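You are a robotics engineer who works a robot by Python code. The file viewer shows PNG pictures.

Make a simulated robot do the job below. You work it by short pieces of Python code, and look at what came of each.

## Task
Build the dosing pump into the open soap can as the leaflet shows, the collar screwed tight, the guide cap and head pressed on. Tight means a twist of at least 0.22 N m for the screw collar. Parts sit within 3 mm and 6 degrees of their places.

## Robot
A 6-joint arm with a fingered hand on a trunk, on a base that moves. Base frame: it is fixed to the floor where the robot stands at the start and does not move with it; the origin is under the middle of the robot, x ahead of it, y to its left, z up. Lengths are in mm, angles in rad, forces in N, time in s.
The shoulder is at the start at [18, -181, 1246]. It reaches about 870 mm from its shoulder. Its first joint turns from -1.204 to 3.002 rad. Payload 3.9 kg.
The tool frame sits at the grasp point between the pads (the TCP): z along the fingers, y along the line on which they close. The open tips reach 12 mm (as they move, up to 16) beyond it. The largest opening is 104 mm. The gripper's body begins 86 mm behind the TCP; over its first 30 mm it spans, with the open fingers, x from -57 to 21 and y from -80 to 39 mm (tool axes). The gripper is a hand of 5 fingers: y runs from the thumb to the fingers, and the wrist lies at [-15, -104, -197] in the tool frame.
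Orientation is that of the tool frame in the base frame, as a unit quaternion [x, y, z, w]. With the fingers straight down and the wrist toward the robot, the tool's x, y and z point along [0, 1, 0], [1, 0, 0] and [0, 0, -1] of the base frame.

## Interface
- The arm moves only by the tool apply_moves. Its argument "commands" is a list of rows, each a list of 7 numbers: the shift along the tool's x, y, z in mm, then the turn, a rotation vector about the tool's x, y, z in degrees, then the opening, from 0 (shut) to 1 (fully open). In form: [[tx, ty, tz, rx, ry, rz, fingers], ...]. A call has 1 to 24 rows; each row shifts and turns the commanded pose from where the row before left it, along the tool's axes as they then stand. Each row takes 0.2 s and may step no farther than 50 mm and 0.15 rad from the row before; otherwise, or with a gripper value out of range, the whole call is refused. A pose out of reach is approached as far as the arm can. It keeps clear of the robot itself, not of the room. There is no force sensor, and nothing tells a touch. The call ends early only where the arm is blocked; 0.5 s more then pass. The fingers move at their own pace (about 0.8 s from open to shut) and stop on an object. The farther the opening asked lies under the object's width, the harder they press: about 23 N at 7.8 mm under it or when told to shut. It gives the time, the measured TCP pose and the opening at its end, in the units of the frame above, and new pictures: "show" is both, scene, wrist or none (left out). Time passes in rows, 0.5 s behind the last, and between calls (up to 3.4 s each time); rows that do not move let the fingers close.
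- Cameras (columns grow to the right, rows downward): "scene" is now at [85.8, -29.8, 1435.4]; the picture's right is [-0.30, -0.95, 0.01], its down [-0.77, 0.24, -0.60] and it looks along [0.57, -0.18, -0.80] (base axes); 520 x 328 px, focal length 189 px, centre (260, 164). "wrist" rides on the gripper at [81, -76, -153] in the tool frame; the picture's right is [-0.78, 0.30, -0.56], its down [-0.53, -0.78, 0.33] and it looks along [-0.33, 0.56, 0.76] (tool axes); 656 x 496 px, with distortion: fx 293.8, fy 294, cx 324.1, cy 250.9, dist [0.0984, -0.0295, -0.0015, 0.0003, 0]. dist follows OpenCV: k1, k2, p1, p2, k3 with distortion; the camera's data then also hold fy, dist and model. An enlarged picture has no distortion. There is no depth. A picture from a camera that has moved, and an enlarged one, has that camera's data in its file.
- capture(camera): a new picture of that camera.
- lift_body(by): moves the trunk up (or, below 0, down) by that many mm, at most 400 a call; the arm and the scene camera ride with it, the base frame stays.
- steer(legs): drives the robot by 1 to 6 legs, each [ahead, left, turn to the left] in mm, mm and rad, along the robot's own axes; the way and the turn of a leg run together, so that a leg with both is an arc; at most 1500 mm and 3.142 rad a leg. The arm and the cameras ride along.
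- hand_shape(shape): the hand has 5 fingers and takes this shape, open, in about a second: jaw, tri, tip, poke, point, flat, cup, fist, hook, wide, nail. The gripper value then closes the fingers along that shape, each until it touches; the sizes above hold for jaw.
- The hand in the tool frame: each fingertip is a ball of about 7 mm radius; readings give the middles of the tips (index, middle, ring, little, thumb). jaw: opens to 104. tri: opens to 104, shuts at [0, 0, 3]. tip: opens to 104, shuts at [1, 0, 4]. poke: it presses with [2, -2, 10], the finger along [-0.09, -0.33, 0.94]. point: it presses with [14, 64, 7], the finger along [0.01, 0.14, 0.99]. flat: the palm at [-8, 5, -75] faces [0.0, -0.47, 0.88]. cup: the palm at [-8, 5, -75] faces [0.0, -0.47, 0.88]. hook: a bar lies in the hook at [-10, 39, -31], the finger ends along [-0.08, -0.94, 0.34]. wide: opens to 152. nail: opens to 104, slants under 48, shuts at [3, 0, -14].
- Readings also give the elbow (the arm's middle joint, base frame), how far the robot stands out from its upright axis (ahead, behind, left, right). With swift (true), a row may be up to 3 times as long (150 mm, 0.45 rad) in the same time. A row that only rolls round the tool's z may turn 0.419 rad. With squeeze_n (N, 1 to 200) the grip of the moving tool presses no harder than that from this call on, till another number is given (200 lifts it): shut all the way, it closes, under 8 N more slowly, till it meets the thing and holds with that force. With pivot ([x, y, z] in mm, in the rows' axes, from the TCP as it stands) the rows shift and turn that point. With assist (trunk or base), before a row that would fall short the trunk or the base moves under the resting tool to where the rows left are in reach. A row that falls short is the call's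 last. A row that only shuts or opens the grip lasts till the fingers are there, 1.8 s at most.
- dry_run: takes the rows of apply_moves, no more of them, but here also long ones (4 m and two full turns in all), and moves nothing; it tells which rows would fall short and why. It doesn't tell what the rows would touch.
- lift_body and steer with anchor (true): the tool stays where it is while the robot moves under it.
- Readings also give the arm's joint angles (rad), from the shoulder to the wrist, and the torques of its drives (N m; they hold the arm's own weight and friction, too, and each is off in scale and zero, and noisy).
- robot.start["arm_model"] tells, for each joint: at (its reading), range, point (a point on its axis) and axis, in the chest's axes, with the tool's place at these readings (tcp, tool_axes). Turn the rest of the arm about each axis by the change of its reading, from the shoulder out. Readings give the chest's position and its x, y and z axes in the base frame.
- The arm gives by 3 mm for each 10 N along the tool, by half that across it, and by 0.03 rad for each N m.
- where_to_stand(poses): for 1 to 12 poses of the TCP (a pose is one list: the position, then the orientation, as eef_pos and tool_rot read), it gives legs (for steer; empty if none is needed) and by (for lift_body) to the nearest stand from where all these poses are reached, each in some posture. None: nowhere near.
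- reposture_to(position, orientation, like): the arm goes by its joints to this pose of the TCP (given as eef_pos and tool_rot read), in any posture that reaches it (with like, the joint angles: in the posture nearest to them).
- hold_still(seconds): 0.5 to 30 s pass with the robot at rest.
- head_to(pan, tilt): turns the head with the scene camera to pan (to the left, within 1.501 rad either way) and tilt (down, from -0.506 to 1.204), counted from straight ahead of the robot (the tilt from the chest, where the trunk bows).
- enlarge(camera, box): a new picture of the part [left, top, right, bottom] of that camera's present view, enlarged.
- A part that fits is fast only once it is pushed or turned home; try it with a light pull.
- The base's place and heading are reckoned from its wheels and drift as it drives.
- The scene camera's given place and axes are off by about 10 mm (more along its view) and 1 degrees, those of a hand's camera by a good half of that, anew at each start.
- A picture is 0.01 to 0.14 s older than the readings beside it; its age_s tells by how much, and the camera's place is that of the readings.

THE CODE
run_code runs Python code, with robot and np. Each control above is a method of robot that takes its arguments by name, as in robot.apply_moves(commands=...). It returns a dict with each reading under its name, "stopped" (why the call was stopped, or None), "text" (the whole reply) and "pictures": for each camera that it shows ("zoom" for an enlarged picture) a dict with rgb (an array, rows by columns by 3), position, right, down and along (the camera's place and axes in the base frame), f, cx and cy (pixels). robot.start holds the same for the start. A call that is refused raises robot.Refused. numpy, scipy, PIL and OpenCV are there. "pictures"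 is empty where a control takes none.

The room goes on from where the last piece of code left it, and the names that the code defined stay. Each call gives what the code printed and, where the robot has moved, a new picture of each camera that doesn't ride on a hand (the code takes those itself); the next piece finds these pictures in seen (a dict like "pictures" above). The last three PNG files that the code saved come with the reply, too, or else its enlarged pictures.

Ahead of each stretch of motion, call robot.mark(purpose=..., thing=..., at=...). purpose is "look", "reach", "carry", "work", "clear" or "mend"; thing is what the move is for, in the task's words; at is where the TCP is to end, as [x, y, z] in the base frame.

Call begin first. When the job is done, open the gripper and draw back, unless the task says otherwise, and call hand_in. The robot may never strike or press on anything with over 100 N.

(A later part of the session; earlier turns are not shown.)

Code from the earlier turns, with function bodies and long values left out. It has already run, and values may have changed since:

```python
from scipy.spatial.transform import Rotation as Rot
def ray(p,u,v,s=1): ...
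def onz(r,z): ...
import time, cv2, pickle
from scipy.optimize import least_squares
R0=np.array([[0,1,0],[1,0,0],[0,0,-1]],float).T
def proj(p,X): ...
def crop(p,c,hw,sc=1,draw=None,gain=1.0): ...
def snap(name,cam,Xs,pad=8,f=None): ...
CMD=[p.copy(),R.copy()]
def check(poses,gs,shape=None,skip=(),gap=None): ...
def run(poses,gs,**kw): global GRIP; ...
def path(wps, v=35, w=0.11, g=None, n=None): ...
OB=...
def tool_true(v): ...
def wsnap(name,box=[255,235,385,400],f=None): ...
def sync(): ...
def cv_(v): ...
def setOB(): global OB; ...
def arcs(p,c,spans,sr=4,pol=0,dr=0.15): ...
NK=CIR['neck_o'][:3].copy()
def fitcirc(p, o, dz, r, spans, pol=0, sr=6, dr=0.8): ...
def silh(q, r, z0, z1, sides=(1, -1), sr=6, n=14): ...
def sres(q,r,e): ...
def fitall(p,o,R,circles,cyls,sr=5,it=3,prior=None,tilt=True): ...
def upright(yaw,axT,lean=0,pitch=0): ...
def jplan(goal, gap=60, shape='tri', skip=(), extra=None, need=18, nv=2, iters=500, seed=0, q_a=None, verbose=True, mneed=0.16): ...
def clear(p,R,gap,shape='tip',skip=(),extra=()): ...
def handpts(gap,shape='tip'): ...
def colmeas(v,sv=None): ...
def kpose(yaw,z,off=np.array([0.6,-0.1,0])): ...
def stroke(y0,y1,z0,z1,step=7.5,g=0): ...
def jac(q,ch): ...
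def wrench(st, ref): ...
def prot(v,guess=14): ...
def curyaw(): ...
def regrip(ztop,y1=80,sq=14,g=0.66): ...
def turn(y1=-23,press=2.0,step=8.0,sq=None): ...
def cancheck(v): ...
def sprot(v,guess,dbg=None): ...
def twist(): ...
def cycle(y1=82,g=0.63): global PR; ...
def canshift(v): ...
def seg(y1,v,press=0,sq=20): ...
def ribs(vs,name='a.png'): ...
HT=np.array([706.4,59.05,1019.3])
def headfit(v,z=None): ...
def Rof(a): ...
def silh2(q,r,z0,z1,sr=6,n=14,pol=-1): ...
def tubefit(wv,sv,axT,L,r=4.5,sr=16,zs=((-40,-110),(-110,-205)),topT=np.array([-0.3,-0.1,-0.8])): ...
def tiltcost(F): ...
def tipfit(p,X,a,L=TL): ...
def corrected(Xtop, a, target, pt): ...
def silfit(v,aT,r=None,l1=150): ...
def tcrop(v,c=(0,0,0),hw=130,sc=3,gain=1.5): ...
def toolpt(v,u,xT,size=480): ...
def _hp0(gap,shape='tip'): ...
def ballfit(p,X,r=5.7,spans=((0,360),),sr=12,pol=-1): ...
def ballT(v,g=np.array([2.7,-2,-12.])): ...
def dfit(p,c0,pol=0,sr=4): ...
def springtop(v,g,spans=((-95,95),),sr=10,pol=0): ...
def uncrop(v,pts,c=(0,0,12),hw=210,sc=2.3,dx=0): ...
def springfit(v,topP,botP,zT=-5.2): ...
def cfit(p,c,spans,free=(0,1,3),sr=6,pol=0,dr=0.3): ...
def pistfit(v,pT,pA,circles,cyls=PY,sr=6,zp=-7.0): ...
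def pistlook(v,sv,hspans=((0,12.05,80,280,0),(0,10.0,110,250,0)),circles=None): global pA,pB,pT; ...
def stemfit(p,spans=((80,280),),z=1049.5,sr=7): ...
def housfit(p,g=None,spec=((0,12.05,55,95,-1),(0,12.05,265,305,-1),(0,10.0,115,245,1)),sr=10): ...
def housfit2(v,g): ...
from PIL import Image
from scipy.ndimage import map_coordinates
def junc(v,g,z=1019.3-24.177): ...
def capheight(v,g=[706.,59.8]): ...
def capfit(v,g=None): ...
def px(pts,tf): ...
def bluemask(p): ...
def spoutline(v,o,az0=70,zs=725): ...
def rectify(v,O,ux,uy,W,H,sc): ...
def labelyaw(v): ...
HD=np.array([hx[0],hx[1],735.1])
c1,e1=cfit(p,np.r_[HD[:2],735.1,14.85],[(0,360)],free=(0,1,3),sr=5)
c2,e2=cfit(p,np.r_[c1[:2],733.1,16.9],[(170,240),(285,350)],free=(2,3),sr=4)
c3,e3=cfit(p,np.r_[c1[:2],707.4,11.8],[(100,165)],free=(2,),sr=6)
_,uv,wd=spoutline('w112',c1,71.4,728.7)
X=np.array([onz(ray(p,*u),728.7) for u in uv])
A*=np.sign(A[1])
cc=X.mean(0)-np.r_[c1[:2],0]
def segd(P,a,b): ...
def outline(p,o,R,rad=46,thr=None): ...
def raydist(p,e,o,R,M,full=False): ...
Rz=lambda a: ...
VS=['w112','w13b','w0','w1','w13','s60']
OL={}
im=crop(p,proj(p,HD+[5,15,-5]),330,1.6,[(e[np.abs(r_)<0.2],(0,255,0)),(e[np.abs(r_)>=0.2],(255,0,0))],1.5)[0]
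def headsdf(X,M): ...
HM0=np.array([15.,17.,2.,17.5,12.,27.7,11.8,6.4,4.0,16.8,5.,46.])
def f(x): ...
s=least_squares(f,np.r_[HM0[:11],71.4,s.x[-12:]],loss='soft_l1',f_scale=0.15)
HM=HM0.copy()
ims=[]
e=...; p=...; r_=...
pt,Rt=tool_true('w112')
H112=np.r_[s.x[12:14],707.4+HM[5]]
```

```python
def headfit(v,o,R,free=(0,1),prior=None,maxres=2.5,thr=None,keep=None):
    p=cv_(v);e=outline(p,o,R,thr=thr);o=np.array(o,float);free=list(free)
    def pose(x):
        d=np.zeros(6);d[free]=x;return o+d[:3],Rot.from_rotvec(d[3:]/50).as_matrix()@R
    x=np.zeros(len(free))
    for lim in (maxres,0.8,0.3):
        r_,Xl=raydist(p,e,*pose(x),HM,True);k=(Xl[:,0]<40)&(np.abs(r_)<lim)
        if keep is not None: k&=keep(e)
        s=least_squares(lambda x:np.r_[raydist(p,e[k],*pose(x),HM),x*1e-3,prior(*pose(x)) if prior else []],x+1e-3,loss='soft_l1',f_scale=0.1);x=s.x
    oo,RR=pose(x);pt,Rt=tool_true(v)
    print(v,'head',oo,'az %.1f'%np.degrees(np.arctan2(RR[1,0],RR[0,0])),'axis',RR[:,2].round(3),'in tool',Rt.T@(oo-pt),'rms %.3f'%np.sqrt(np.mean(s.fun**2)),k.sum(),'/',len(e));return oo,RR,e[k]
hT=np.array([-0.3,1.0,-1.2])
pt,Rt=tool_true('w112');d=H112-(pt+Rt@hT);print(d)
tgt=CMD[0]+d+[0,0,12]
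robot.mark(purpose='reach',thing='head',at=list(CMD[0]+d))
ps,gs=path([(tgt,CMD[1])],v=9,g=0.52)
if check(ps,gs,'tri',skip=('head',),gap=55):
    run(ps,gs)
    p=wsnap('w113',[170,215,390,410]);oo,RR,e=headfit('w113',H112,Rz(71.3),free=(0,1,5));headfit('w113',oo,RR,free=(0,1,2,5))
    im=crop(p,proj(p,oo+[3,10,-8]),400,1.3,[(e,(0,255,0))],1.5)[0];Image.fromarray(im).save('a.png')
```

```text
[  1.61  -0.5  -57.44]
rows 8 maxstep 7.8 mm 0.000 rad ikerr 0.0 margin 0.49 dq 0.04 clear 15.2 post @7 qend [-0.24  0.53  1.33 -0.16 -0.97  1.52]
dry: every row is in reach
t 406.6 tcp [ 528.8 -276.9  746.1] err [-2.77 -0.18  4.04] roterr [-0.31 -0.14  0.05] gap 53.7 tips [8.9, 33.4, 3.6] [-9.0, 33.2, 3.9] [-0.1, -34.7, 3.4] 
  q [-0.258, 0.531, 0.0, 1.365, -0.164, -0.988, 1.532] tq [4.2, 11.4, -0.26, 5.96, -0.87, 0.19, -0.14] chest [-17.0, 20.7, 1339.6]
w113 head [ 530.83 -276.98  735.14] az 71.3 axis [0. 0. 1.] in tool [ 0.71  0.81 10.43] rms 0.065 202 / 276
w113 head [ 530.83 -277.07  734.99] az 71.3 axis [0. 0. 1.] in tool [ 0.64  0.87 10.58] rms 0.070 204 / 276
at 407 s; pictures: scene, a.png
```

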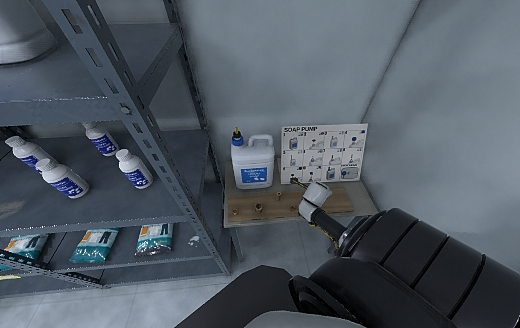

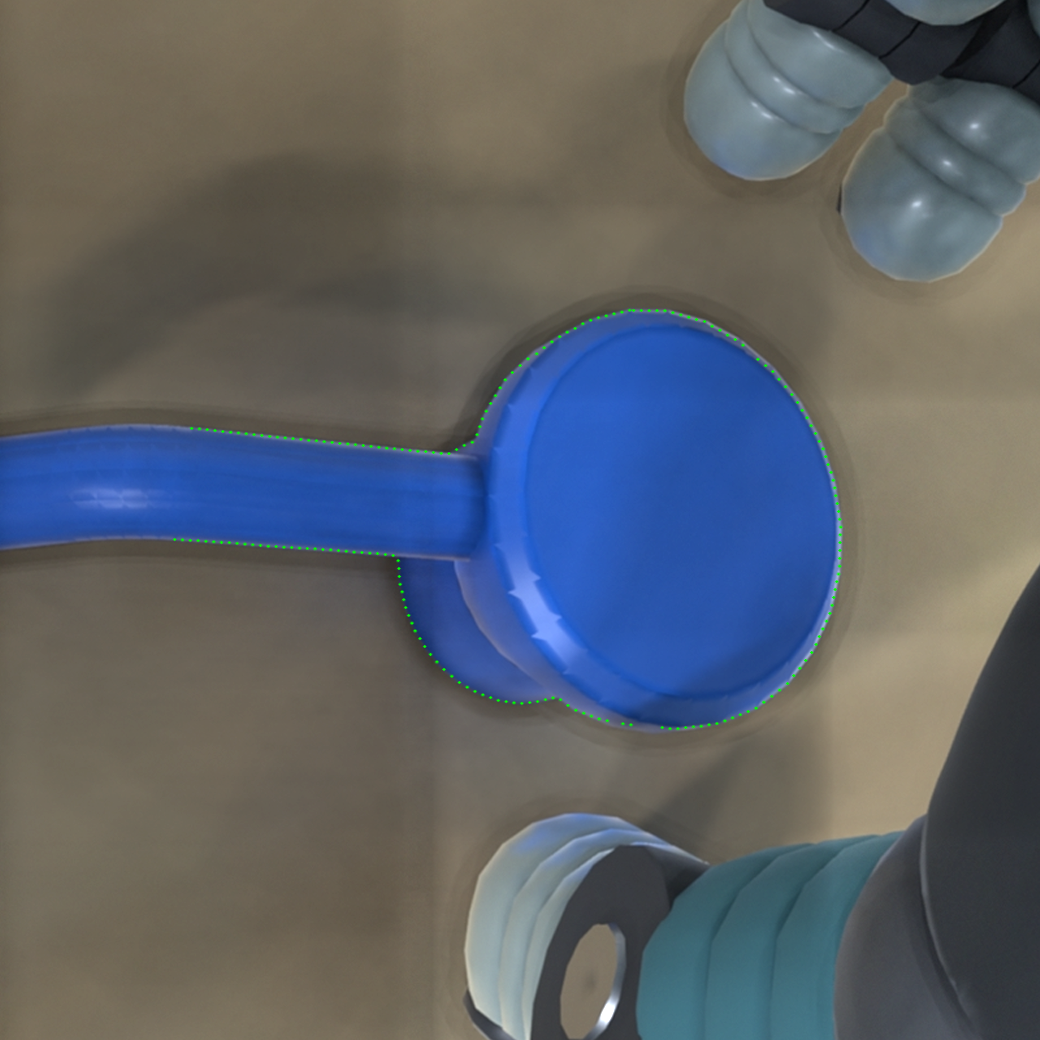

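```python
pt,Rt=tool_true('w113');d=Rt@(np.array([0.67,0.85,10.5])-hT);tgt=CMD[0]+d
robot.mark(purpose='reach',thing='head',at=list(tgt))
ps,gs=path([(tgt,CMD[1])],v=6,g=0.46)
ps=ps+[ps[-1],ps[-1]];gs=gs+[0.46,0]
run(ps,gs,squeeze_n=12)
p=wsnap('w114',[170,225,390,410]);pt,Rt=tool_true('w114')
oo,RR,e=headfit('w114',pt+Rt@hT,Rz(71.3),free=(0,1,2,3,4,5))
im=crop(p,proj(p,oo+[3,10,-8]),400,1.3,[(e,(0,255,0))],1.5)[0];Image.fromarray(im).save('a.png')
```

```text
t 409.1 tcp [ 529.5 -277.3  733.8] err [-2.65 -1.36  3.44] roterr [-0.31 -0.14  0.05] gap 29.2 tips [9.1, 19.1, 4.5] [-8.9, 19.6, 2.7] [0.4, -23.5, 2.4] 
  q [-0.232, 0.51, 0.0, 1.307, -0.187, -0.949, 1.531] tq [4.07, 11.32, -0.01, 6.13, -0.84, 0.18, -0.13] chest [-16.9, 20.8, 1339.6]
w114 head [ 529.29 -275.98  735.92] az 71.0 axis [0.02 0.02 1.  ] in tool [-0.46 -0.06 -1.64] rms 0.087 114 / 270
at 409 s; pictures: scene, a.png
```

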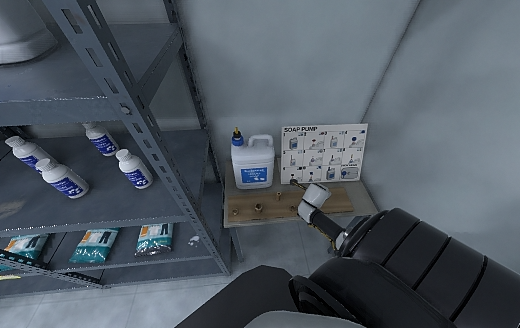

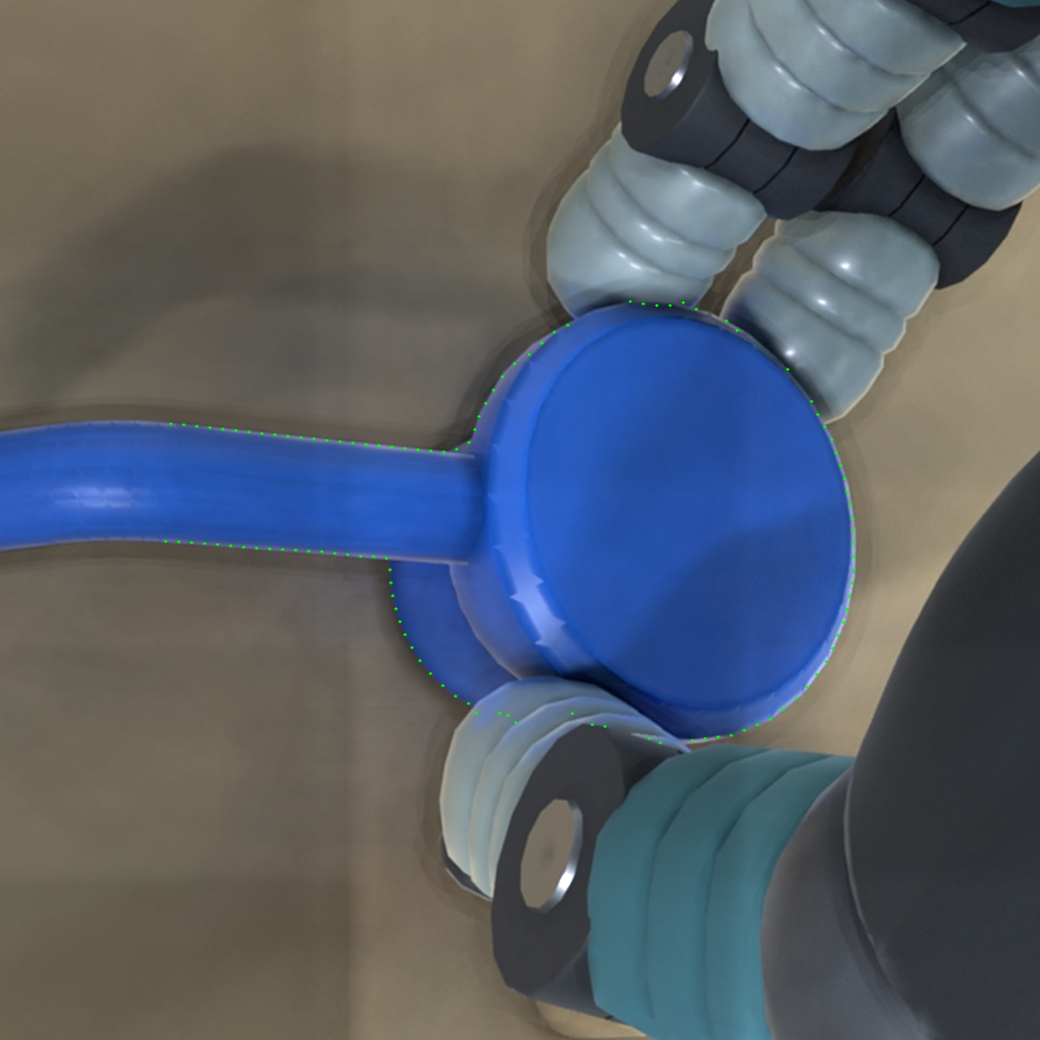

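```python
c0=CMD[0].copy()
robot.mark(purpose='carry',thing='head',at=[HT[0],HT[1],1066.])
ps,gs=path([(c0+[0,0,55],CMD[1])],v=12,g=0)
run(ps,gs)
p=wsnap('w115',[170,225,390,410]);pt,Rt=tool_true('w115')
oo,RR,e=headfit('w115',pt+Rt@[-0.4,0,-1.6],Rz(71.3),free=(0,1,2,3,4,5),thr=0.3)
hT=Rt.T@(oo-pt);hR=Rt.T@RR;print(hR.round(3))
im=crop(p,proj(p,oo+[3,10,-8]),400,1.3,[(e,(0,255,0))],1.5)[0];Image.fromarray(im).save('a.png')
```

```text
t 411.0 tcp [ 530.3 -276.5  789.1] err [-1.85 -0.56  3.74] roterr [-0.31 -0.14  0.05] gap 27.7 tips [9.1, 19.1, 4.5] [-9.1, 19.4, 3.7] [0.1, -21.8, 2.8] 
  q [-0.332, 0.625, 0.0, 1.548, -0.075, -1.112, 1.55] tq [3.63, 12.2, -0.22, 6.07, -0.91, 0.12, -0.16] chest [-16.9, 20.5, 1339.6]
w115 head [ 531.42 -277.72  790.95] az 70.9 axis [0.04 0.02 1.  ] in tool [-0.93  0.86 -0.86] rms 0.093 183 / 292
[[ 0.92 -0.39  0.04]
 [-0.39 -0.92  0.02]
 [ 0.03 -0.03 -1.  ]]
at 411 s; pictures: scene, a.png
```

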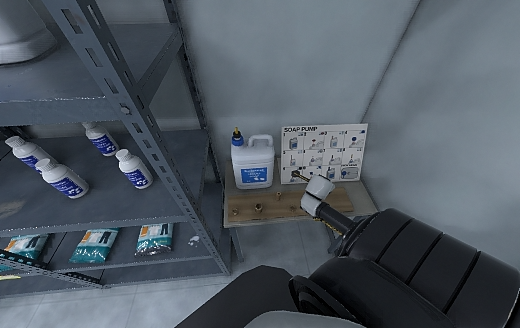

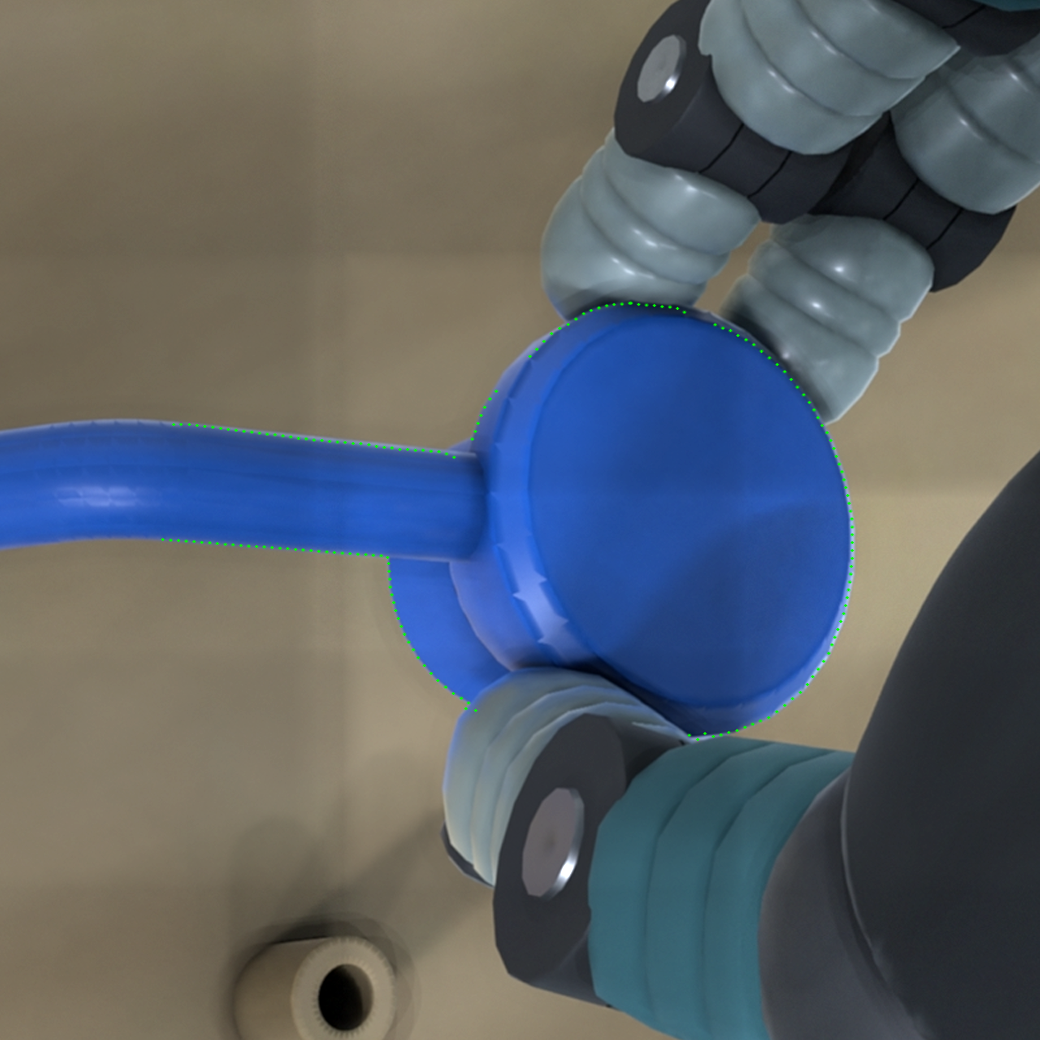

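```python
def headsdf(X,M):
    rt,rr,zr,zc,rc,zb,rf,zs,rs,rm,zm,l1,l2,ze,bw=M
    r=np.hypot(X[...,0],X[...,1]);d=-X[...,2]
    def hp(a,b):
        n=np.array([b[1]-a[1],-(b[0]-a[0])]);n/=np.linalg.norm(n);return (r-a[0])*n[0]+(d-a[1])*n[1]
    body=np.maximum.reduce([-d,hp((rt,0),(rr,zr)),hp((rr,zr),(rm,zm)),hp((rm,zm),(rc,zc)),d-zc])
    foot=np.maximum.reduce([r-rf,d-zb,zc-2-d])
    K=np.array([l1,0,-zs]);E=np.array([l2,0,-ze]);u=(E-K)/np.linalg.norm(E-K);A=K-[bw,0,0];B=K+u*bw
    pl=[np.array([0,0,-zs])]+[(1-t)**2*A+2*t*(1-t)*K+t*t*B for t in (0,0.33,0.67,1)]
    sp=np.minimum.reduce([segd(X,a,b) for a,b in zip(pl[:-1],pl[1:])])-rs
    tip=np.maximum(segd(X,B,E+u*10)-rs,(X-E)@u)
    return np.minimum.reduce([body,foot,sp,tip])
def raydist(p,e,o,R,M,full=False):
    d=p['along']+np.outer((e[:,0]-p['cx'])/p['f'],p['right'])+np.outer((e[:,1]-p['cy'])/p['f'],p['down']);d/=np.linalg.norm(d,axis=1)[:,None]
    c=R.T@(p['position']-o);d=d@R;t0=d@(np.array([15,0,-10.])-c)
    ts=t0[:,None]+np.arange(-45,45,1.5);S=headsdf(c+ts[...,None]*d[:,None],M);tb=ts[np.arange(len(e)),S.argmin(1)]
    for w in (1.5,0.3,0.06):
        ts=tb[:,None]+np.linspace(-w,w,11);S=headsdf(c+ts[...,None]*d[:,None],M);tb=ts[np.arange(len(e)),S.argmin(1)]
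    return (S.min(1),c+tb[:,None]*d) if full else S.min(1)
VS=['w112','w13b','w113','w0'];o0=[[530.86,-276.82],[529.02,-276.5],[530.83,-276.98],[529.22,-276.72]]
M0=np.r_[HM[:11],46,56,18,5.]
for v,o_ in zip(VS,o0):
    p=cv_(v);o=np.r_[o_,735.14];e=outline(p,o,Rz(71.3));r_,Xl=raydist(p,e,o,Rz(71.3),M0,True);k=((Xl[:,0]>30)|(np.abs(r_)<0.4));OL[v]=(p,e[k])
def f(x):
    M=x[:15];out=[(x[:15]-M0)*0.03,[(x[5]-27.7)*1]]
    for i,v in enumerate(VS):
        p,e=OL[v];o=np.r_[x[16+2*i:18+2*i],707.4+M[5]];out.append(raydist(p,e,o,Rz(x[15]),M)*(1 if v!='w0' else 0.4))
    return np.concatenate(out)
s=least_squares(f,np.r_[M0,71.3,np.ravel(o0)],loss='soft_l1',f_scale=0.15)
HM=s.x[:15].copy();print(HM.round(2),s.x[15],s.x[16:].reshape(-1,2).round(2),np.sqrt(np.mean(s.fun**2)))
def headfit(v,o,R,free=(0,1),prior=None,maxres=2.5,thr=None,keep=None,e=None):
    p=cv_(v);e=outline(p,o,R,thr=thr) if e is None else e;o=np.array(o,float);free=list(free)
    def pose(x):
        d=np.zeros(6);d[free]=x;return o+d[:3],Rot.from_rotvec(d[3:]/50).as_matrix()@R
    x=np.zeros(len(free))
    for lim in (maxres,0.8,0.3):
        r_=raydist(p,e,*pose(x),HM);k=(np.abs(r_)<lim)
        if keep is not None: k&=keep(e)
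        s=least_squares(lambda x:np.r_[raydist(p,e[k],*pose(x-10),HM),(x-10)*1e-3,prior(*pose(x-10)) if prior else []],x+10,loss='soft_l1',f_scale=0.1,diff_step=1e-3);x=s.x-10
    oo,RR=pose(x);pt,Rt=tool_true(v)
    print(v,'head',oo,'az %.1f'%np.degrees(np.arctan2(RR[1,0],RR[0,0])),'axis',np.degrees(RR[:2,2]).round(1),'in tool',Rt.T@(oo-pt),'foot in tool',Rt.T@(oo-RR[:,2]*HM[5]-pt),'axis in tool',np.degrees((Rt.T@RR)[:2,2]).round(1),'rms %.3f'%np.sqrt(np.mean(s.fun**2)),k.sum(),'/',len(e));return oo,RR,e[k]
headfit('w113',np.r_[530.83,-276.98,735.14],Rz(71.3),free=range(6))
for v in ['w114','w115']:
    pt,Rt=tool_true(v)
    for th in (0.2,0.3): oo,RR,e=headfit(v,pt+Rt@hT,Rt@hR,free=range(6),thr=th,maxres=1.2)
p=cv_('w115');im=crop(p,proj(p,oo+[5,18,-8]),450,1.2,[(e,(0,255,0))],1.5)[0];Image.fromarray(im).save('a.png')
```

```text
[14.89 16.92  2.13 17.47 11.92 27.9  11.87  6.83  4.   16.65  6.33 44.09 51.84 16.81  4.2 ] 71.34985951505416 [[ 530.86 -276.91]
 [ 529.14 -276.58]
 [ 530.83 -277.12]
 [ 529.27 -276.77]] 0.06699482017927086
w113 head [ 530.84 -277.38  734.92] az 71.3 axis [ 0.1 -0.1] in tool [ 0.43  1.09 10.65] foot in tool [ 0.44  0.88 38.55] axis in tool [-0.   0.4] rms 0.055 272 / 276
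w114 head [ 529.22 -276.32  735.77] az 71.1 axis [0.7 0.8] in tool [-0.76  0.12 -1.49] foot in tool [-1.25 -0.02 26.4 ] axis in tool [1.  0.3] rms 0.068 156 / 283
w114 head [ 529.27 -276.66  734.82] az 70.5 axis [2.  1.9] in tool [-0.98  0.38 -0.54] foot in tool [-2.22  0.14 27.33] axis in tool [2.6 0.5] rms 0.097 188 / 261
w115 head [ 531.36 -277.46  791.91] az 71.3 axis [0.7 0.4] in tool [-0.77  0.64 -1.82] foot in tool [-1.11  0.42 26.07] axis in tool [0.7 0.5] rms 0.068 223 / 277
w115 head [ 531.35 -277.82  791.09] az 70.9 axis [1.5 1.2] in tool [-1.04  0.87 -1.  ] foot in tool [-1.92  0.57 26.89] axis in tool [1.8 0.6] rms 0.082 251 / 292
at 411 s; pictures: a.png
```

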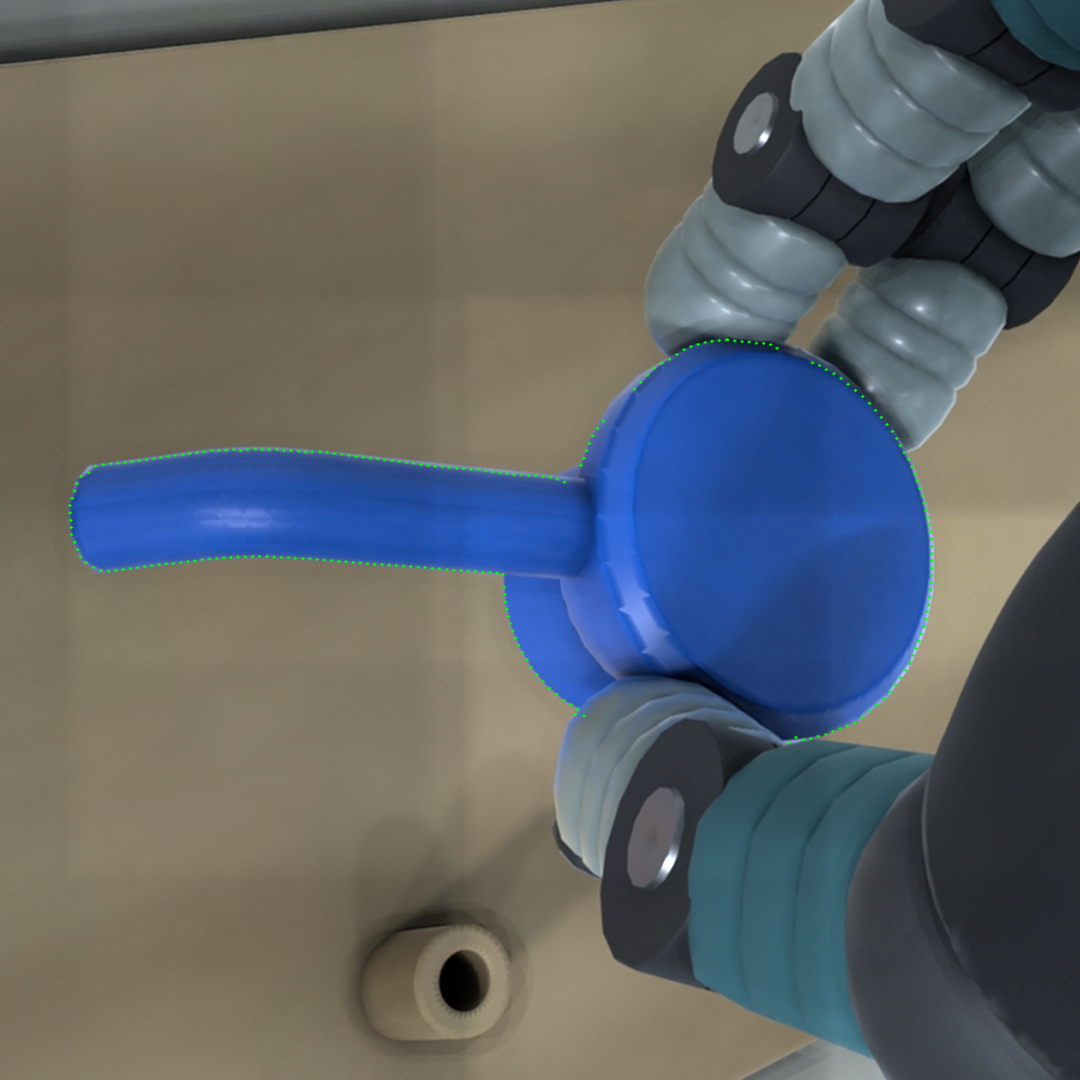

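```python
pt,Rt=tool_true('w115');oo,RR,e=headfit('w115',pt+Rt@hT,Rt@hR,free=range(6),thr=0.2,maxres=1.2)
hT=Rt.T@(oo-pt);hR=Rt.T@RR
L=np.array([[0,0,-6,18],[0,0,-20,14.5],[24,0,-7,6],[34,0,-7,6],[44,0,-8,6],[51,0,-16,6]],float)
HELD=np.c_[L[:,:3]@hR.T+hT,L[:,3]];OB.pop('head',None)
Rg=Rz(180.2)@hR.T
goal=(np.r_[HT[:2],1050.9+12+HM[5]]-Rg@hT-[-1.5,-0.5,3.0],Rg)
print(goal[0],np.degrees(Rot.from_matrix(Rg@R0.T).as_rotvec()))
pre=(goal[0]+[0,-8,22],Rg)
wps=jplan(pre,gap=30,shape='tri',need=32,nv=2,iters=900,seed=2)
for w in wps: print(w[0].round(0),np.degrees(Rot.from_matrix(w[1]@R0.T).as_rotvec()).round(0))
ps,gs=path(wps+[goal],v=38,w=0.12,g=0)
print([(round(clear(p_,R__,30,'tri')[0]),clear(p_,R__,30,'tri')[1]) for p_,R__ in ps])
ok=check(ps,gs,'tri',gap=30)
```

```text
w115 head [ 531.36 -277.46  791.91] az 71.3 axis [0.7 0.4] in tool [-0.77  0.64 -1.82] foot in tool [-1.11  0.42 26.07] axis in tool [0.7 0.5] rms 0.068 223 / 277
[ 706.92   59.28 1085.98] [ 0.88 -0.01 66.88]
len 511 ang 116 clear 32.1 margin 0.37 extra 0.0 elbow ymin -308
[ 524. -271.  798.] [ -3.  -2. -38.]
[ 532. -253.  818.] [ -5.  -4. -33.]
[ 561. -214.  863.] [ -8.  -5. -23.]
[ 602. -162.  938.] [-11.  -6.  -8.]
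[ 638. -115. 1013.] [-15.  -6.  10.]
[ 670.  -73. 1057.] [-16.  -3.  28.]
[ 696.  -20. 1078.] [-10.   0.  47.]
[ 707.   51. 1108.] [ 1. -0. 67.]
[(42, 'post'), (52, 'post'), (74, 'post'), (84, 'th'), (95, 'th'), (81, 'can'), (59, 'can'), (39, 'can'), (32, 'can'), (31, 'can'), (36, 'handle'), (36, 'handle'), (33, 'handle'), (34, 'handle'), (37, 'handle'), (43, 'handle'), (36, 'hous'), (27, 'hous'), (25, 'hous'), (17, 'hous'), (2, 'hous')]
rows 21 maxstep 37.8 mm 0.117 rad ikerr 0.0 margin 0.33 dq 0.16 clear 2.3 hous @20 qend [ 0.87  0.41  1.24  0.76 -1.63 -0.63]
dry: every row is in reach
at 411 s; pictures: scene
```

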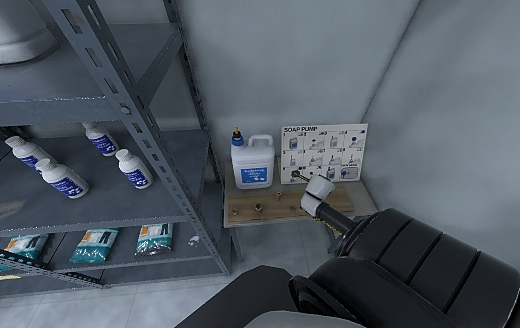

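```python
robot.mark(purpose='carry',thing='head',at=list(goal[0]-[0,0,14]))
run(ps,gs)
p=wsnap('w116',[150,225,395,410]);pt,Rt=tool_true('w116')
im=crop(p,proj(p,pt+Rt@[12,-6,22]),470,1.15,[],1.5)[0];Image.fromarray(im).save('a.png')
snap('s116','scene',[NK+[0,0,130],NK+[-60,45,0],NK+[40,-45,0],NK+[40,45,110]],3)
q=cv_('s116');Image.fromarray(crop(q,proj(q,HT+[0,0,35]),110,4.5,[],1.4)[0]).save('b.png')
```

```text
t 416.3 tcp [ 706.3   60.  1088.8] err [-0.62  0.72  2.82] roterr [-0.16 -0.09 -0.53] gap 28.0 tips [9.1, 19.1, 4.5] [-9.1, 19.4, 3.7] [1.6, -21.5, 3.3] 
  q [0.857, 0.41, 0.0, 1.285, 0.754, -1.648, -0.6] tq [16.72, 6.78, -0.2, 8.68, -0.06, 0.84, -0.07] chest [-14.7, 22.8, 1339.7]
at 416 s; pictures: scene, a.png, b.png
```

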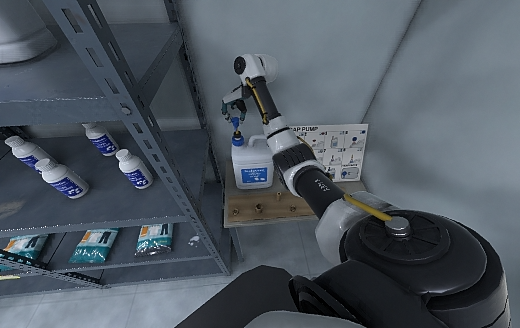

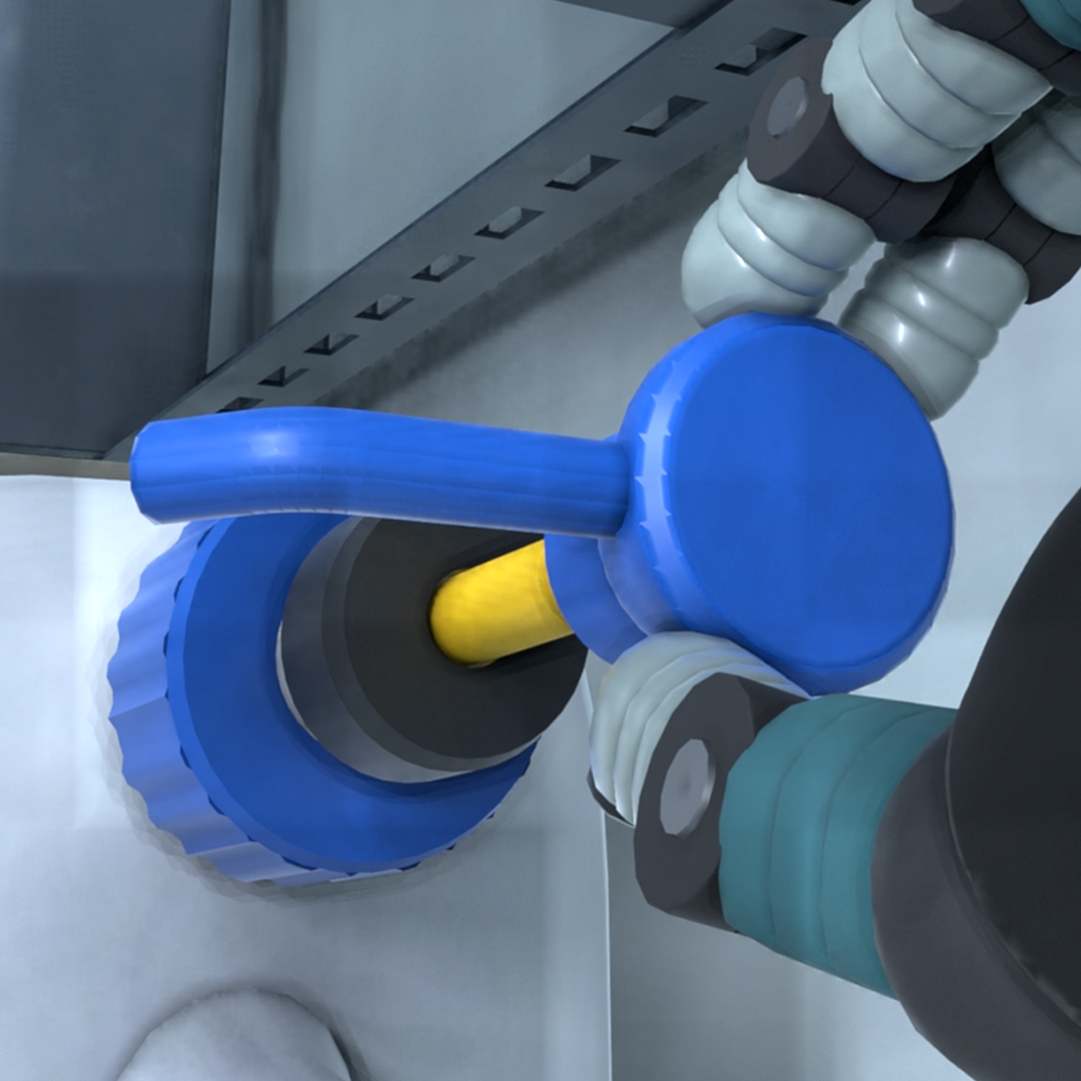

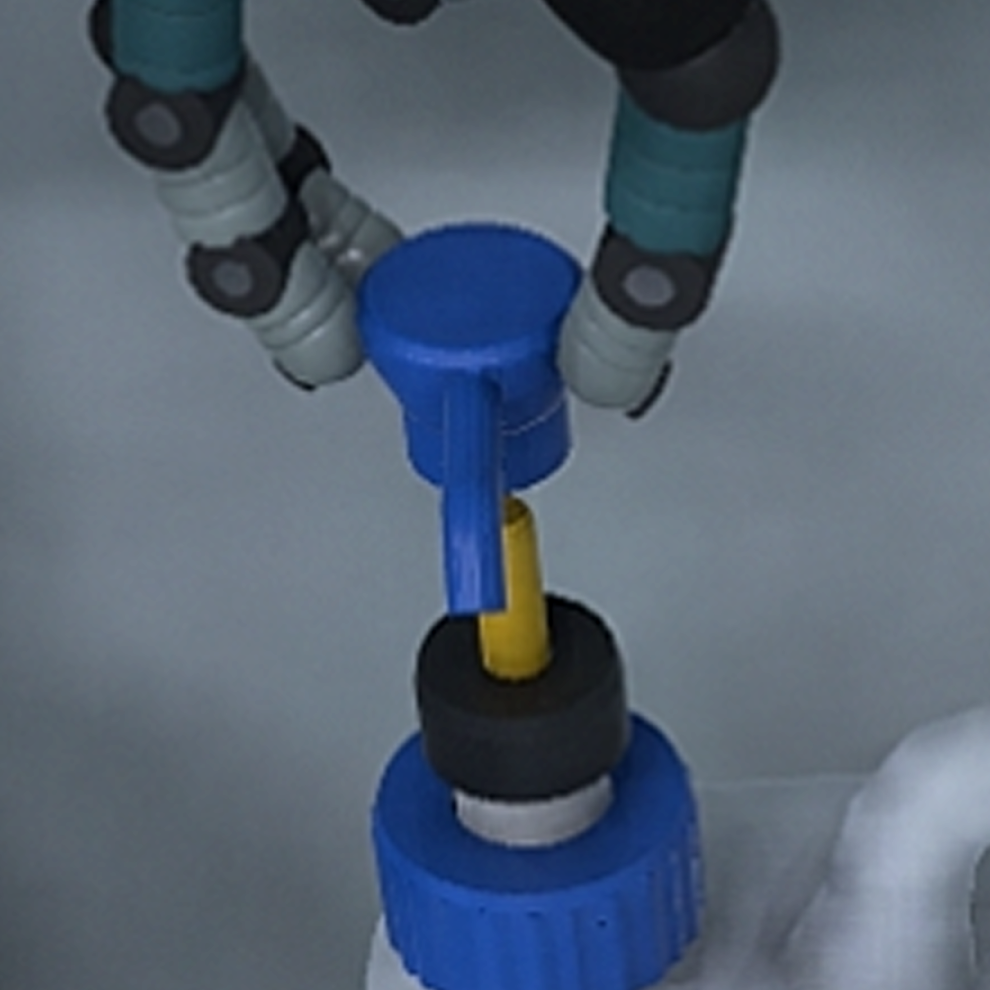

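```python
def modeledges(v,o,R,sr=5,thr=0.25):
    # silhouette of the model in the picture, then the blue edge along its normals
    p=cv_(v);sc=p['f']/((o-p['position'])@p['along'])
    P3=np.array([[x,y,z] for x in (-20,60) for y in (-20,20) for z in (2,-30)])@R.T+o;u=proj(p,P3);lo=u.min(0)-3;hi=u.max(0)+3;st=max(sc*0.6,0.7)
    xs,ys=np.meshgrid(np.arange(lo[0],hi[0],st),np.arange(lo[1],hi[1],st));D=raydist(p,np.c_[xs.ravel(),ys.ravel()],o,R,HM).reshape(xs.shape)
    c=max(cv2.findContours((D<0).astype(np.uint8),cv2.RETR_EXTERNAL,cv2.CHAIN_APPROX_NONE)[0],key=len)[:,0]*st+lo
    from scipy.ndimage import gaussian_filter1d
    cs=gaussian_filter1d(c,1.5,axis=0,mode='wrap');t=np.gradient(cs,axis=0);t/=np.linalg.norm(t,axis=1)[:,None]+1e-9;nn=np.c_[-t[:,1],t[:,0]]
    if np.mean(raydist(p,cs+nn*sc,o,R,HM))<0: nn=-nn
    cs=cs-nn*(raydist(p,cs,o,R,HM)*sc)[:,None]
    rgb=p['rgb'].astype(np.float32);Bl=rgb[...,2]-rgb[...,0];Bm=bluemask(p);ss=np.arange(-sr,sr+.01,0.1);out=[];h,w=Bl.shape
    for a,n_ in zip(cs,nn):
        uv=a+np.outer(ss,n_)
        if uv.min()<1 or uv[:,0].max()>w-2 or uv[:,1].max()>h-2: continue
        g=map_coordinates(Bl,[uv[:,1],uv[:,0]],order=1);m=map_coordinates(Bm,[uv[:,1],uv[:,0]],order=1)
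        if m[:5].mean()<0.3 or m[-5:].mean()>thr or g[:5].mean()-g[-5:].mean()<20: continue
        mid=(g[:5].mean()+g[-5:].mean())/2;i=np.where(np.diff(np.sign(g-mid))!=0)[0];out.append(uv[i[-1]])
    return np.array(out)
def hfit(v,o,R,free=range(6),srs=(9,4),**kw):
    for sr in srs:
        e=modeledges(v,o,R,sr);o,R,e=headfit(v,o,R,free=free,e=e,maxres=1.5,**kw)
    return o,R,e
pt,Rt=tool_true('w115');hfit('w115',pt+Rt@hT,Rt@hR,srs=(4,))
pt,Rt=tool_true('w116');oo,RR,e=hfit('w116',pt+Rt@hT,Rt@hR)
p=cv_('w116')
GC3=[(0,15.01,140,300,0),(-3.8,16.03,140,230,0),(-15.8,16.1,140,250,0)]
bst=None
for dx in (-2,0,2):
  for dy in (-1.5,0,1.5):
    try: r_=fitall(p,np.array([HT[0]+dx,HT[1]+dy,1023.]),np.eye(3),GC3,[],sr=6,tilt=False,prior=lambda o,R:(o[2]-1023.)*20)
    except Exception: continue
    if bst is None or r_[3]-0.002*len(r_[2])<bst[3]-0.002*len(bst[2]): bst=r_
Xc,_,ec,rms=bst;print('cap',Xc,rms,len(ec))
Xs,Rs_,es,rms=fitall(p,Xc,np.eye(3),[],[(4.95,2,16,(1,-1))],sr=5,tilt=False,prior=lambda o,R:np.r_[(o[2]-1023.)*20,(o[:2]-Xc[:2])*0.05]);print('stem',Xs,rms)
print('foot',oo-RR[:,2]*HM[5])
im=crop(p,proj(p,pt+Rt@[12,-6,22]),470,1.15,[(e,(0,255,0)),(ec,(255,0,0)),(es,(255,0,255))],1.5)[0];Image.fromarray(im).save('a.png')
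```

```text
w115 head [ 531.39 -277.48  791.93] az 71.3 axis [0.9 0.4] in tool [-0.78  0.68 -1.84] foot in tool [-1.14  0.36 26.05] axis in tool [0.7 0.6] rms 0.055 230 / 230
w116 head [ 706.83   60.3  1089.01] az 178.6 axis [-0.  -0.1] in tool [-0.87  0.83 -0.85] foot in tool [-1.18  0.66 27.05] axis in tool [0.6 0.3] rms 0.093 169 / 173
w116 head [ 706.86   60.34 1089.02] az 178.6 axis [0.1 0. ] in tool [-0.87  0.89 -0.85] foot in tool [-1.15  0.66 27.05] axis in tool [0.6 0.5] rms 0.070 222 / 222
cap [ 705.58   59.8  1022.98] 0.09256668838554706 179
stem [ 703.73   59.09 1023.  ] 0.11613161330643079
foot [ 706.82   60.33 1061.12]
at 416 s; pictures: a.png
```

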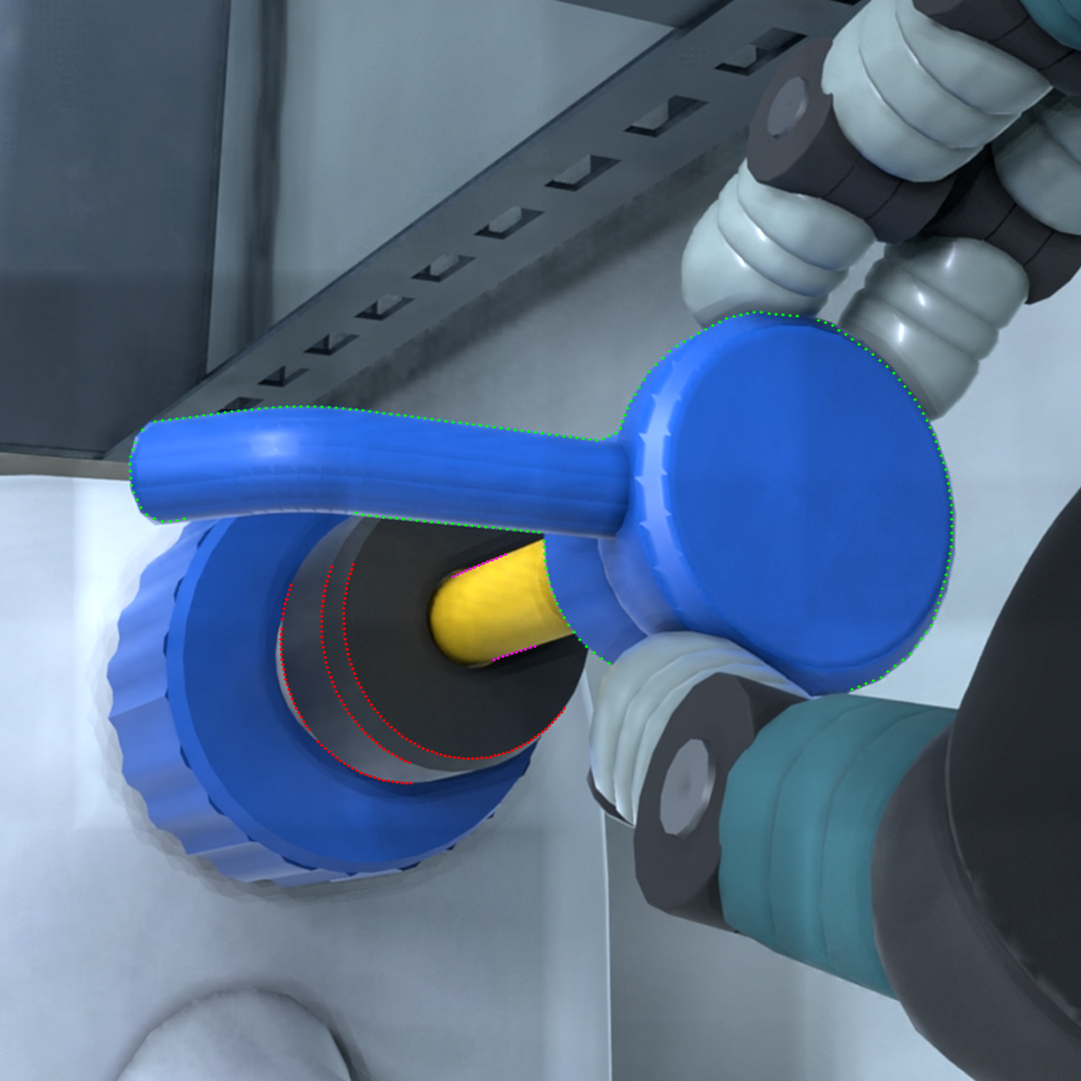

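```python
q=cv_('s116')
os_,Rs2,e2=hfit('s116',oo,RR,free=(1,2),srs=(5,3,2))
bst=None
GC4=[(0,15.01,120,240,0),(-15.8,16.1,125,235,0),(0,15.01,20,70,0),(0,15.01,290,320,0)]
Xc2,_,ec2,rms=fitall(q,Xc+(os_-oo),np.eye(3),GC4,[(16.05,-5,-14,(1,-1))],sr=2.5,tilt=False,prior=lambda o,R:(o[0]-Xc[0])*20);print('cap scene',Xc2,rms)
print('rel wrist',oo-Xc,'rel scene',os_-Xc2)
vw=Xc+[0,0,40]-p['position'];vw/=np.linalg.norm(vw);vs=Xc+[0,0,40]-q['position'];vs/=np.linalg.norm(vs);print(vw,vs)
# each estimate is free along the lines of sight
dh=(oo-p['position']);dh/=np.linalg.norm(dh);dc=(Xc-p['position']);dc/=np.linalg.norm(dc)
sh=(os_-q['position']);sh/=np.linalg.norm(sh);scp=(Xc2-q['position']);scp/=np.linalg.norm(scp)
def f(x):
    a=(oo+dh*x[0])-(Xc+dc*x[1]);b=(os_+sh*(x[2]+x[3]))-(Xc2+scp*x[3])
    return np.r_[(a-b)/0.2,(x[0]+0.5)/0.9,x[1]/1.2,x[3]/4]
s=least_squares(f,np.zeros(4));print(s.x,'rel',(oo+dh*s.x[0])-(Xc+dc*s.x[1]),s.fun.round(1))
Image.fromarray(crop(q,proj(q,HT+[0,0,35]),90,5.5,[(e2,(0,255,0)),(ec2,(255,0,0))],1.4)[0]).save('b.png')
```

```text
s116 head [ 706.86   59.17 1091.27] az 178.6 axis [0.1 0. ] in tool [ -0.98 440.48 397.5 ] foot in tool [-17.82 438.15 419.62] axis in tool [34.6  4.8] rms 0.131 161 / 217
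s116 head [ 706.86   59.16 1091.37] az 178.6 axis [0.1 0. ] in tool [ -0.93 440.49 397.41] foot in tool [-17.77 438.16 419.53] axis in tool [34.6  4.8] rms 0.117 177 / 211
s116 head [ 706.86   59.14 1091.37] az 178.6 axis [0.1 0. ] in tool [ -0.94 440.5  397.4 ] foot in tool [-17.77 438.17 419.52] axis in tool [34.6  4.8] rms 0.110 193 / 204
cap scene [ 705.6    58.74 1025.25] 0.5079816731413115
rel wrist [ 1.28  0.54 66.04] rel scene [ 1.27  0.4  66.12]
[ 0.49  0.18 -0.85] [ 0.79  0.05 -0.61]
[-0.55 -0.12 -0.34  0.65] rel [ 1.02  0.44 66.37] [ 0.   0.3  0.1 -0.1 -0.1  0.2]
at 416 s; pictures: b.png
```

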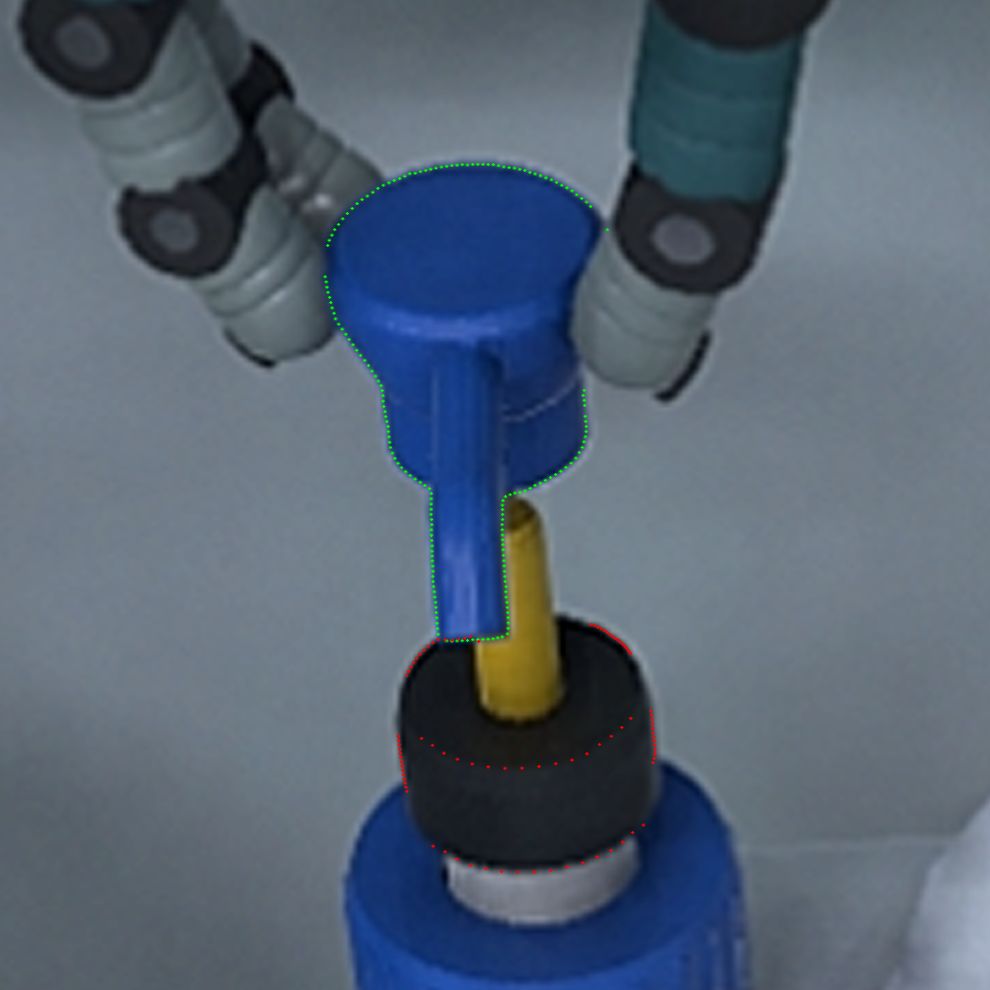

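```python
for v in ['w109','w110']:
    X,R,e_=capfit(v);c,e_=cfit(cv_(v),np.r_[X[:2],X[2]+27.9,3.95],[(0,360)],free=(0,1,3),sr=7,dr=0.1);print(v,'stem top - cap',c[:2]-X[:2])
pt,Rt=tool_true('w116');hT=Rt.T@(oo-pt)+[0.2,-0.2,-0.4];hR=Rt.T@RR
dR=Rz(1.6);Rn_=dR@CMD[1];tgt=CMD[0]+(CMD[1]@hT-Rn_@hT)+[-1.1,-0.45,-8]
robot.mark(purpose='carry',thing='head',at=list(tgt))
ps,gs=path([(tgt,Rn_)],v=4,g=0);run(ps,gs)
def caphead(v,vs=None):
    global hR
    p=cv_(v);pt,Rt=tool_true(v);oo,RR,e=hfit(v,pt+Rt@hT,Rt@hR);bst=None
    for dx in (-2,0,2):
      for dy in (-1.5,0,1.5):
        try: r_=fitall(p,np.array([HT[0]+dx,HT[1]+dy,1023.]),np.eye(3),GC3,[],sr=6,tilt=False,prior=lambda o,R:(o[2]-1023.)*20)
        except Exception: continue
        if bst is None or r_[3]-0.002*len(r_[2])<bst[3]-0.002*len(bst[2]): bst=r_
    Xc,_,ec,rms=bst;print('cap',Xc,'rms %.2f'%rms,len(ec),'rel wrist',oo-Xc,'foot',oo-RR[:,2]*HM[5]-Xc)
    Image.fromarray(crop(p,proj(p,pt+Rt@[12,-6,18]),470,1.15,[(e,(0,255,0)),(ec,(255,0,0))],1.5)[0]).save('a.png')
    if vs:
        q=cv_(vs);os_,_,e2=hfit(vs,oo+[0,-1,1.5],RR,free=(1,2),srs=(5,2))
        Xc2,_,ec2,rms=fitall(q,Xc+(os_-oo),np.eye(3),GC4[:2],[(16.05,-5,-14,(1,-1))],sr=2.5,tilt=False,prior=lambda o,R:(o[0]-Xc[0])*20);print('rel scene',os_-Xc2,'rms %.2f'%rms)
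        Image.fromarray(crop(q,proj(q,HT+[0,0,28]),90,5.5,[(ec2,(255,0,0))],1.4)[0]).save('b.png')
    return oo,RR,Xc
def two(n):
    wsnap('w%d'%n,[150,225,395,410]);snap('s%d'%n,'scene',[NK+[0,0,130],NK+[-60,45,0],NK+[40,-45,0],NK+[40,45,110]],3);return caphead('w%d'%n,'s%d'%n)
oo,RR,Xc=two(117)
```

```text
cap [ 707.     58.56 1024.38] axis [0.   0.01 1.  ] in tool [-0.39  1.48 -4.11] rms 0.16 180
[ 706.53   58.45 1052.28    3.95] rms 0.21 53
w109 stem top - cap [-0.47 -0.11]
cap [ 706.18   58.82 1021.88] axis [0. 0. 1.] in tool [-0.5   1.67 -3.13] rms 0.11 174
[ 705.71   58.65 1049.78    3.96] rms 0.23 51
w110 stem top - cap [-0.47 -0.17]
t 417.7 tcp [ 704.2   58.7 1081.4] err [-1.63 -0.11  3.42] roterr [ 0.05 -0.26 -0.38] gap 28.0 tips [9.1, 19.1, 4.5] [-9.1, 19.4, 3.7] [1.6, -21.5, 3.3] 
  q [0.845, 0.417, 0.0, 1.281, 0.775, -1.641, -0.635] tq [17.42, 6.86, 0.0, 7.94, -0.04, 0.97, -0.14] chest [-14.8, 22.7, 1339.7]
w117 head [ 706.18   57.6  1082.46] az -179.7 axis [-0.4 -0.2] in tool [-0.96  0.98 -0.54] foot in tool [-1.28  0.83 27.36] axis in tool [0.7 0.3] rms 0.091 218 / 225
w117 head [ 706.15   57.59 1082.59] az -179.6 axis [-0.4 -0.2] in tool [-0.93  0.95 -0.67] foot in tool [-1.21  0.8  27.22] axis in tool [0.6 0.3] rms 0.077 217 / 217
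cap [ 707.82   58.96 1023.02] rms 0.09 174 rel wrist [-1.67 -1.37 59.58] foot [-1.5  -1.26 31.68]
s117 head [ 706.15   57.78 1082.51] az -179.6 axis [-0.4 -0.2] in tool [ -7.53 439.7  403.54] foot in tool [-24.21 437.52 425.79] axis in tool [34.3  4.5] rms 0.133 158 / 217
s117 head [ 706.15   57.73 1082.52] az -179.6 axis [-0.4 -0.2] in tool [ -7.55 439.71 403.5 ] foot in tool [-24.24 437.54 425.75] axis in tool [34.3  4.5] rms 0.108 191 / 202
rel scene [-1.68 -1.28 58.99] rms 0.17
at 418 s; pictures: scene, a.png, b.png
```

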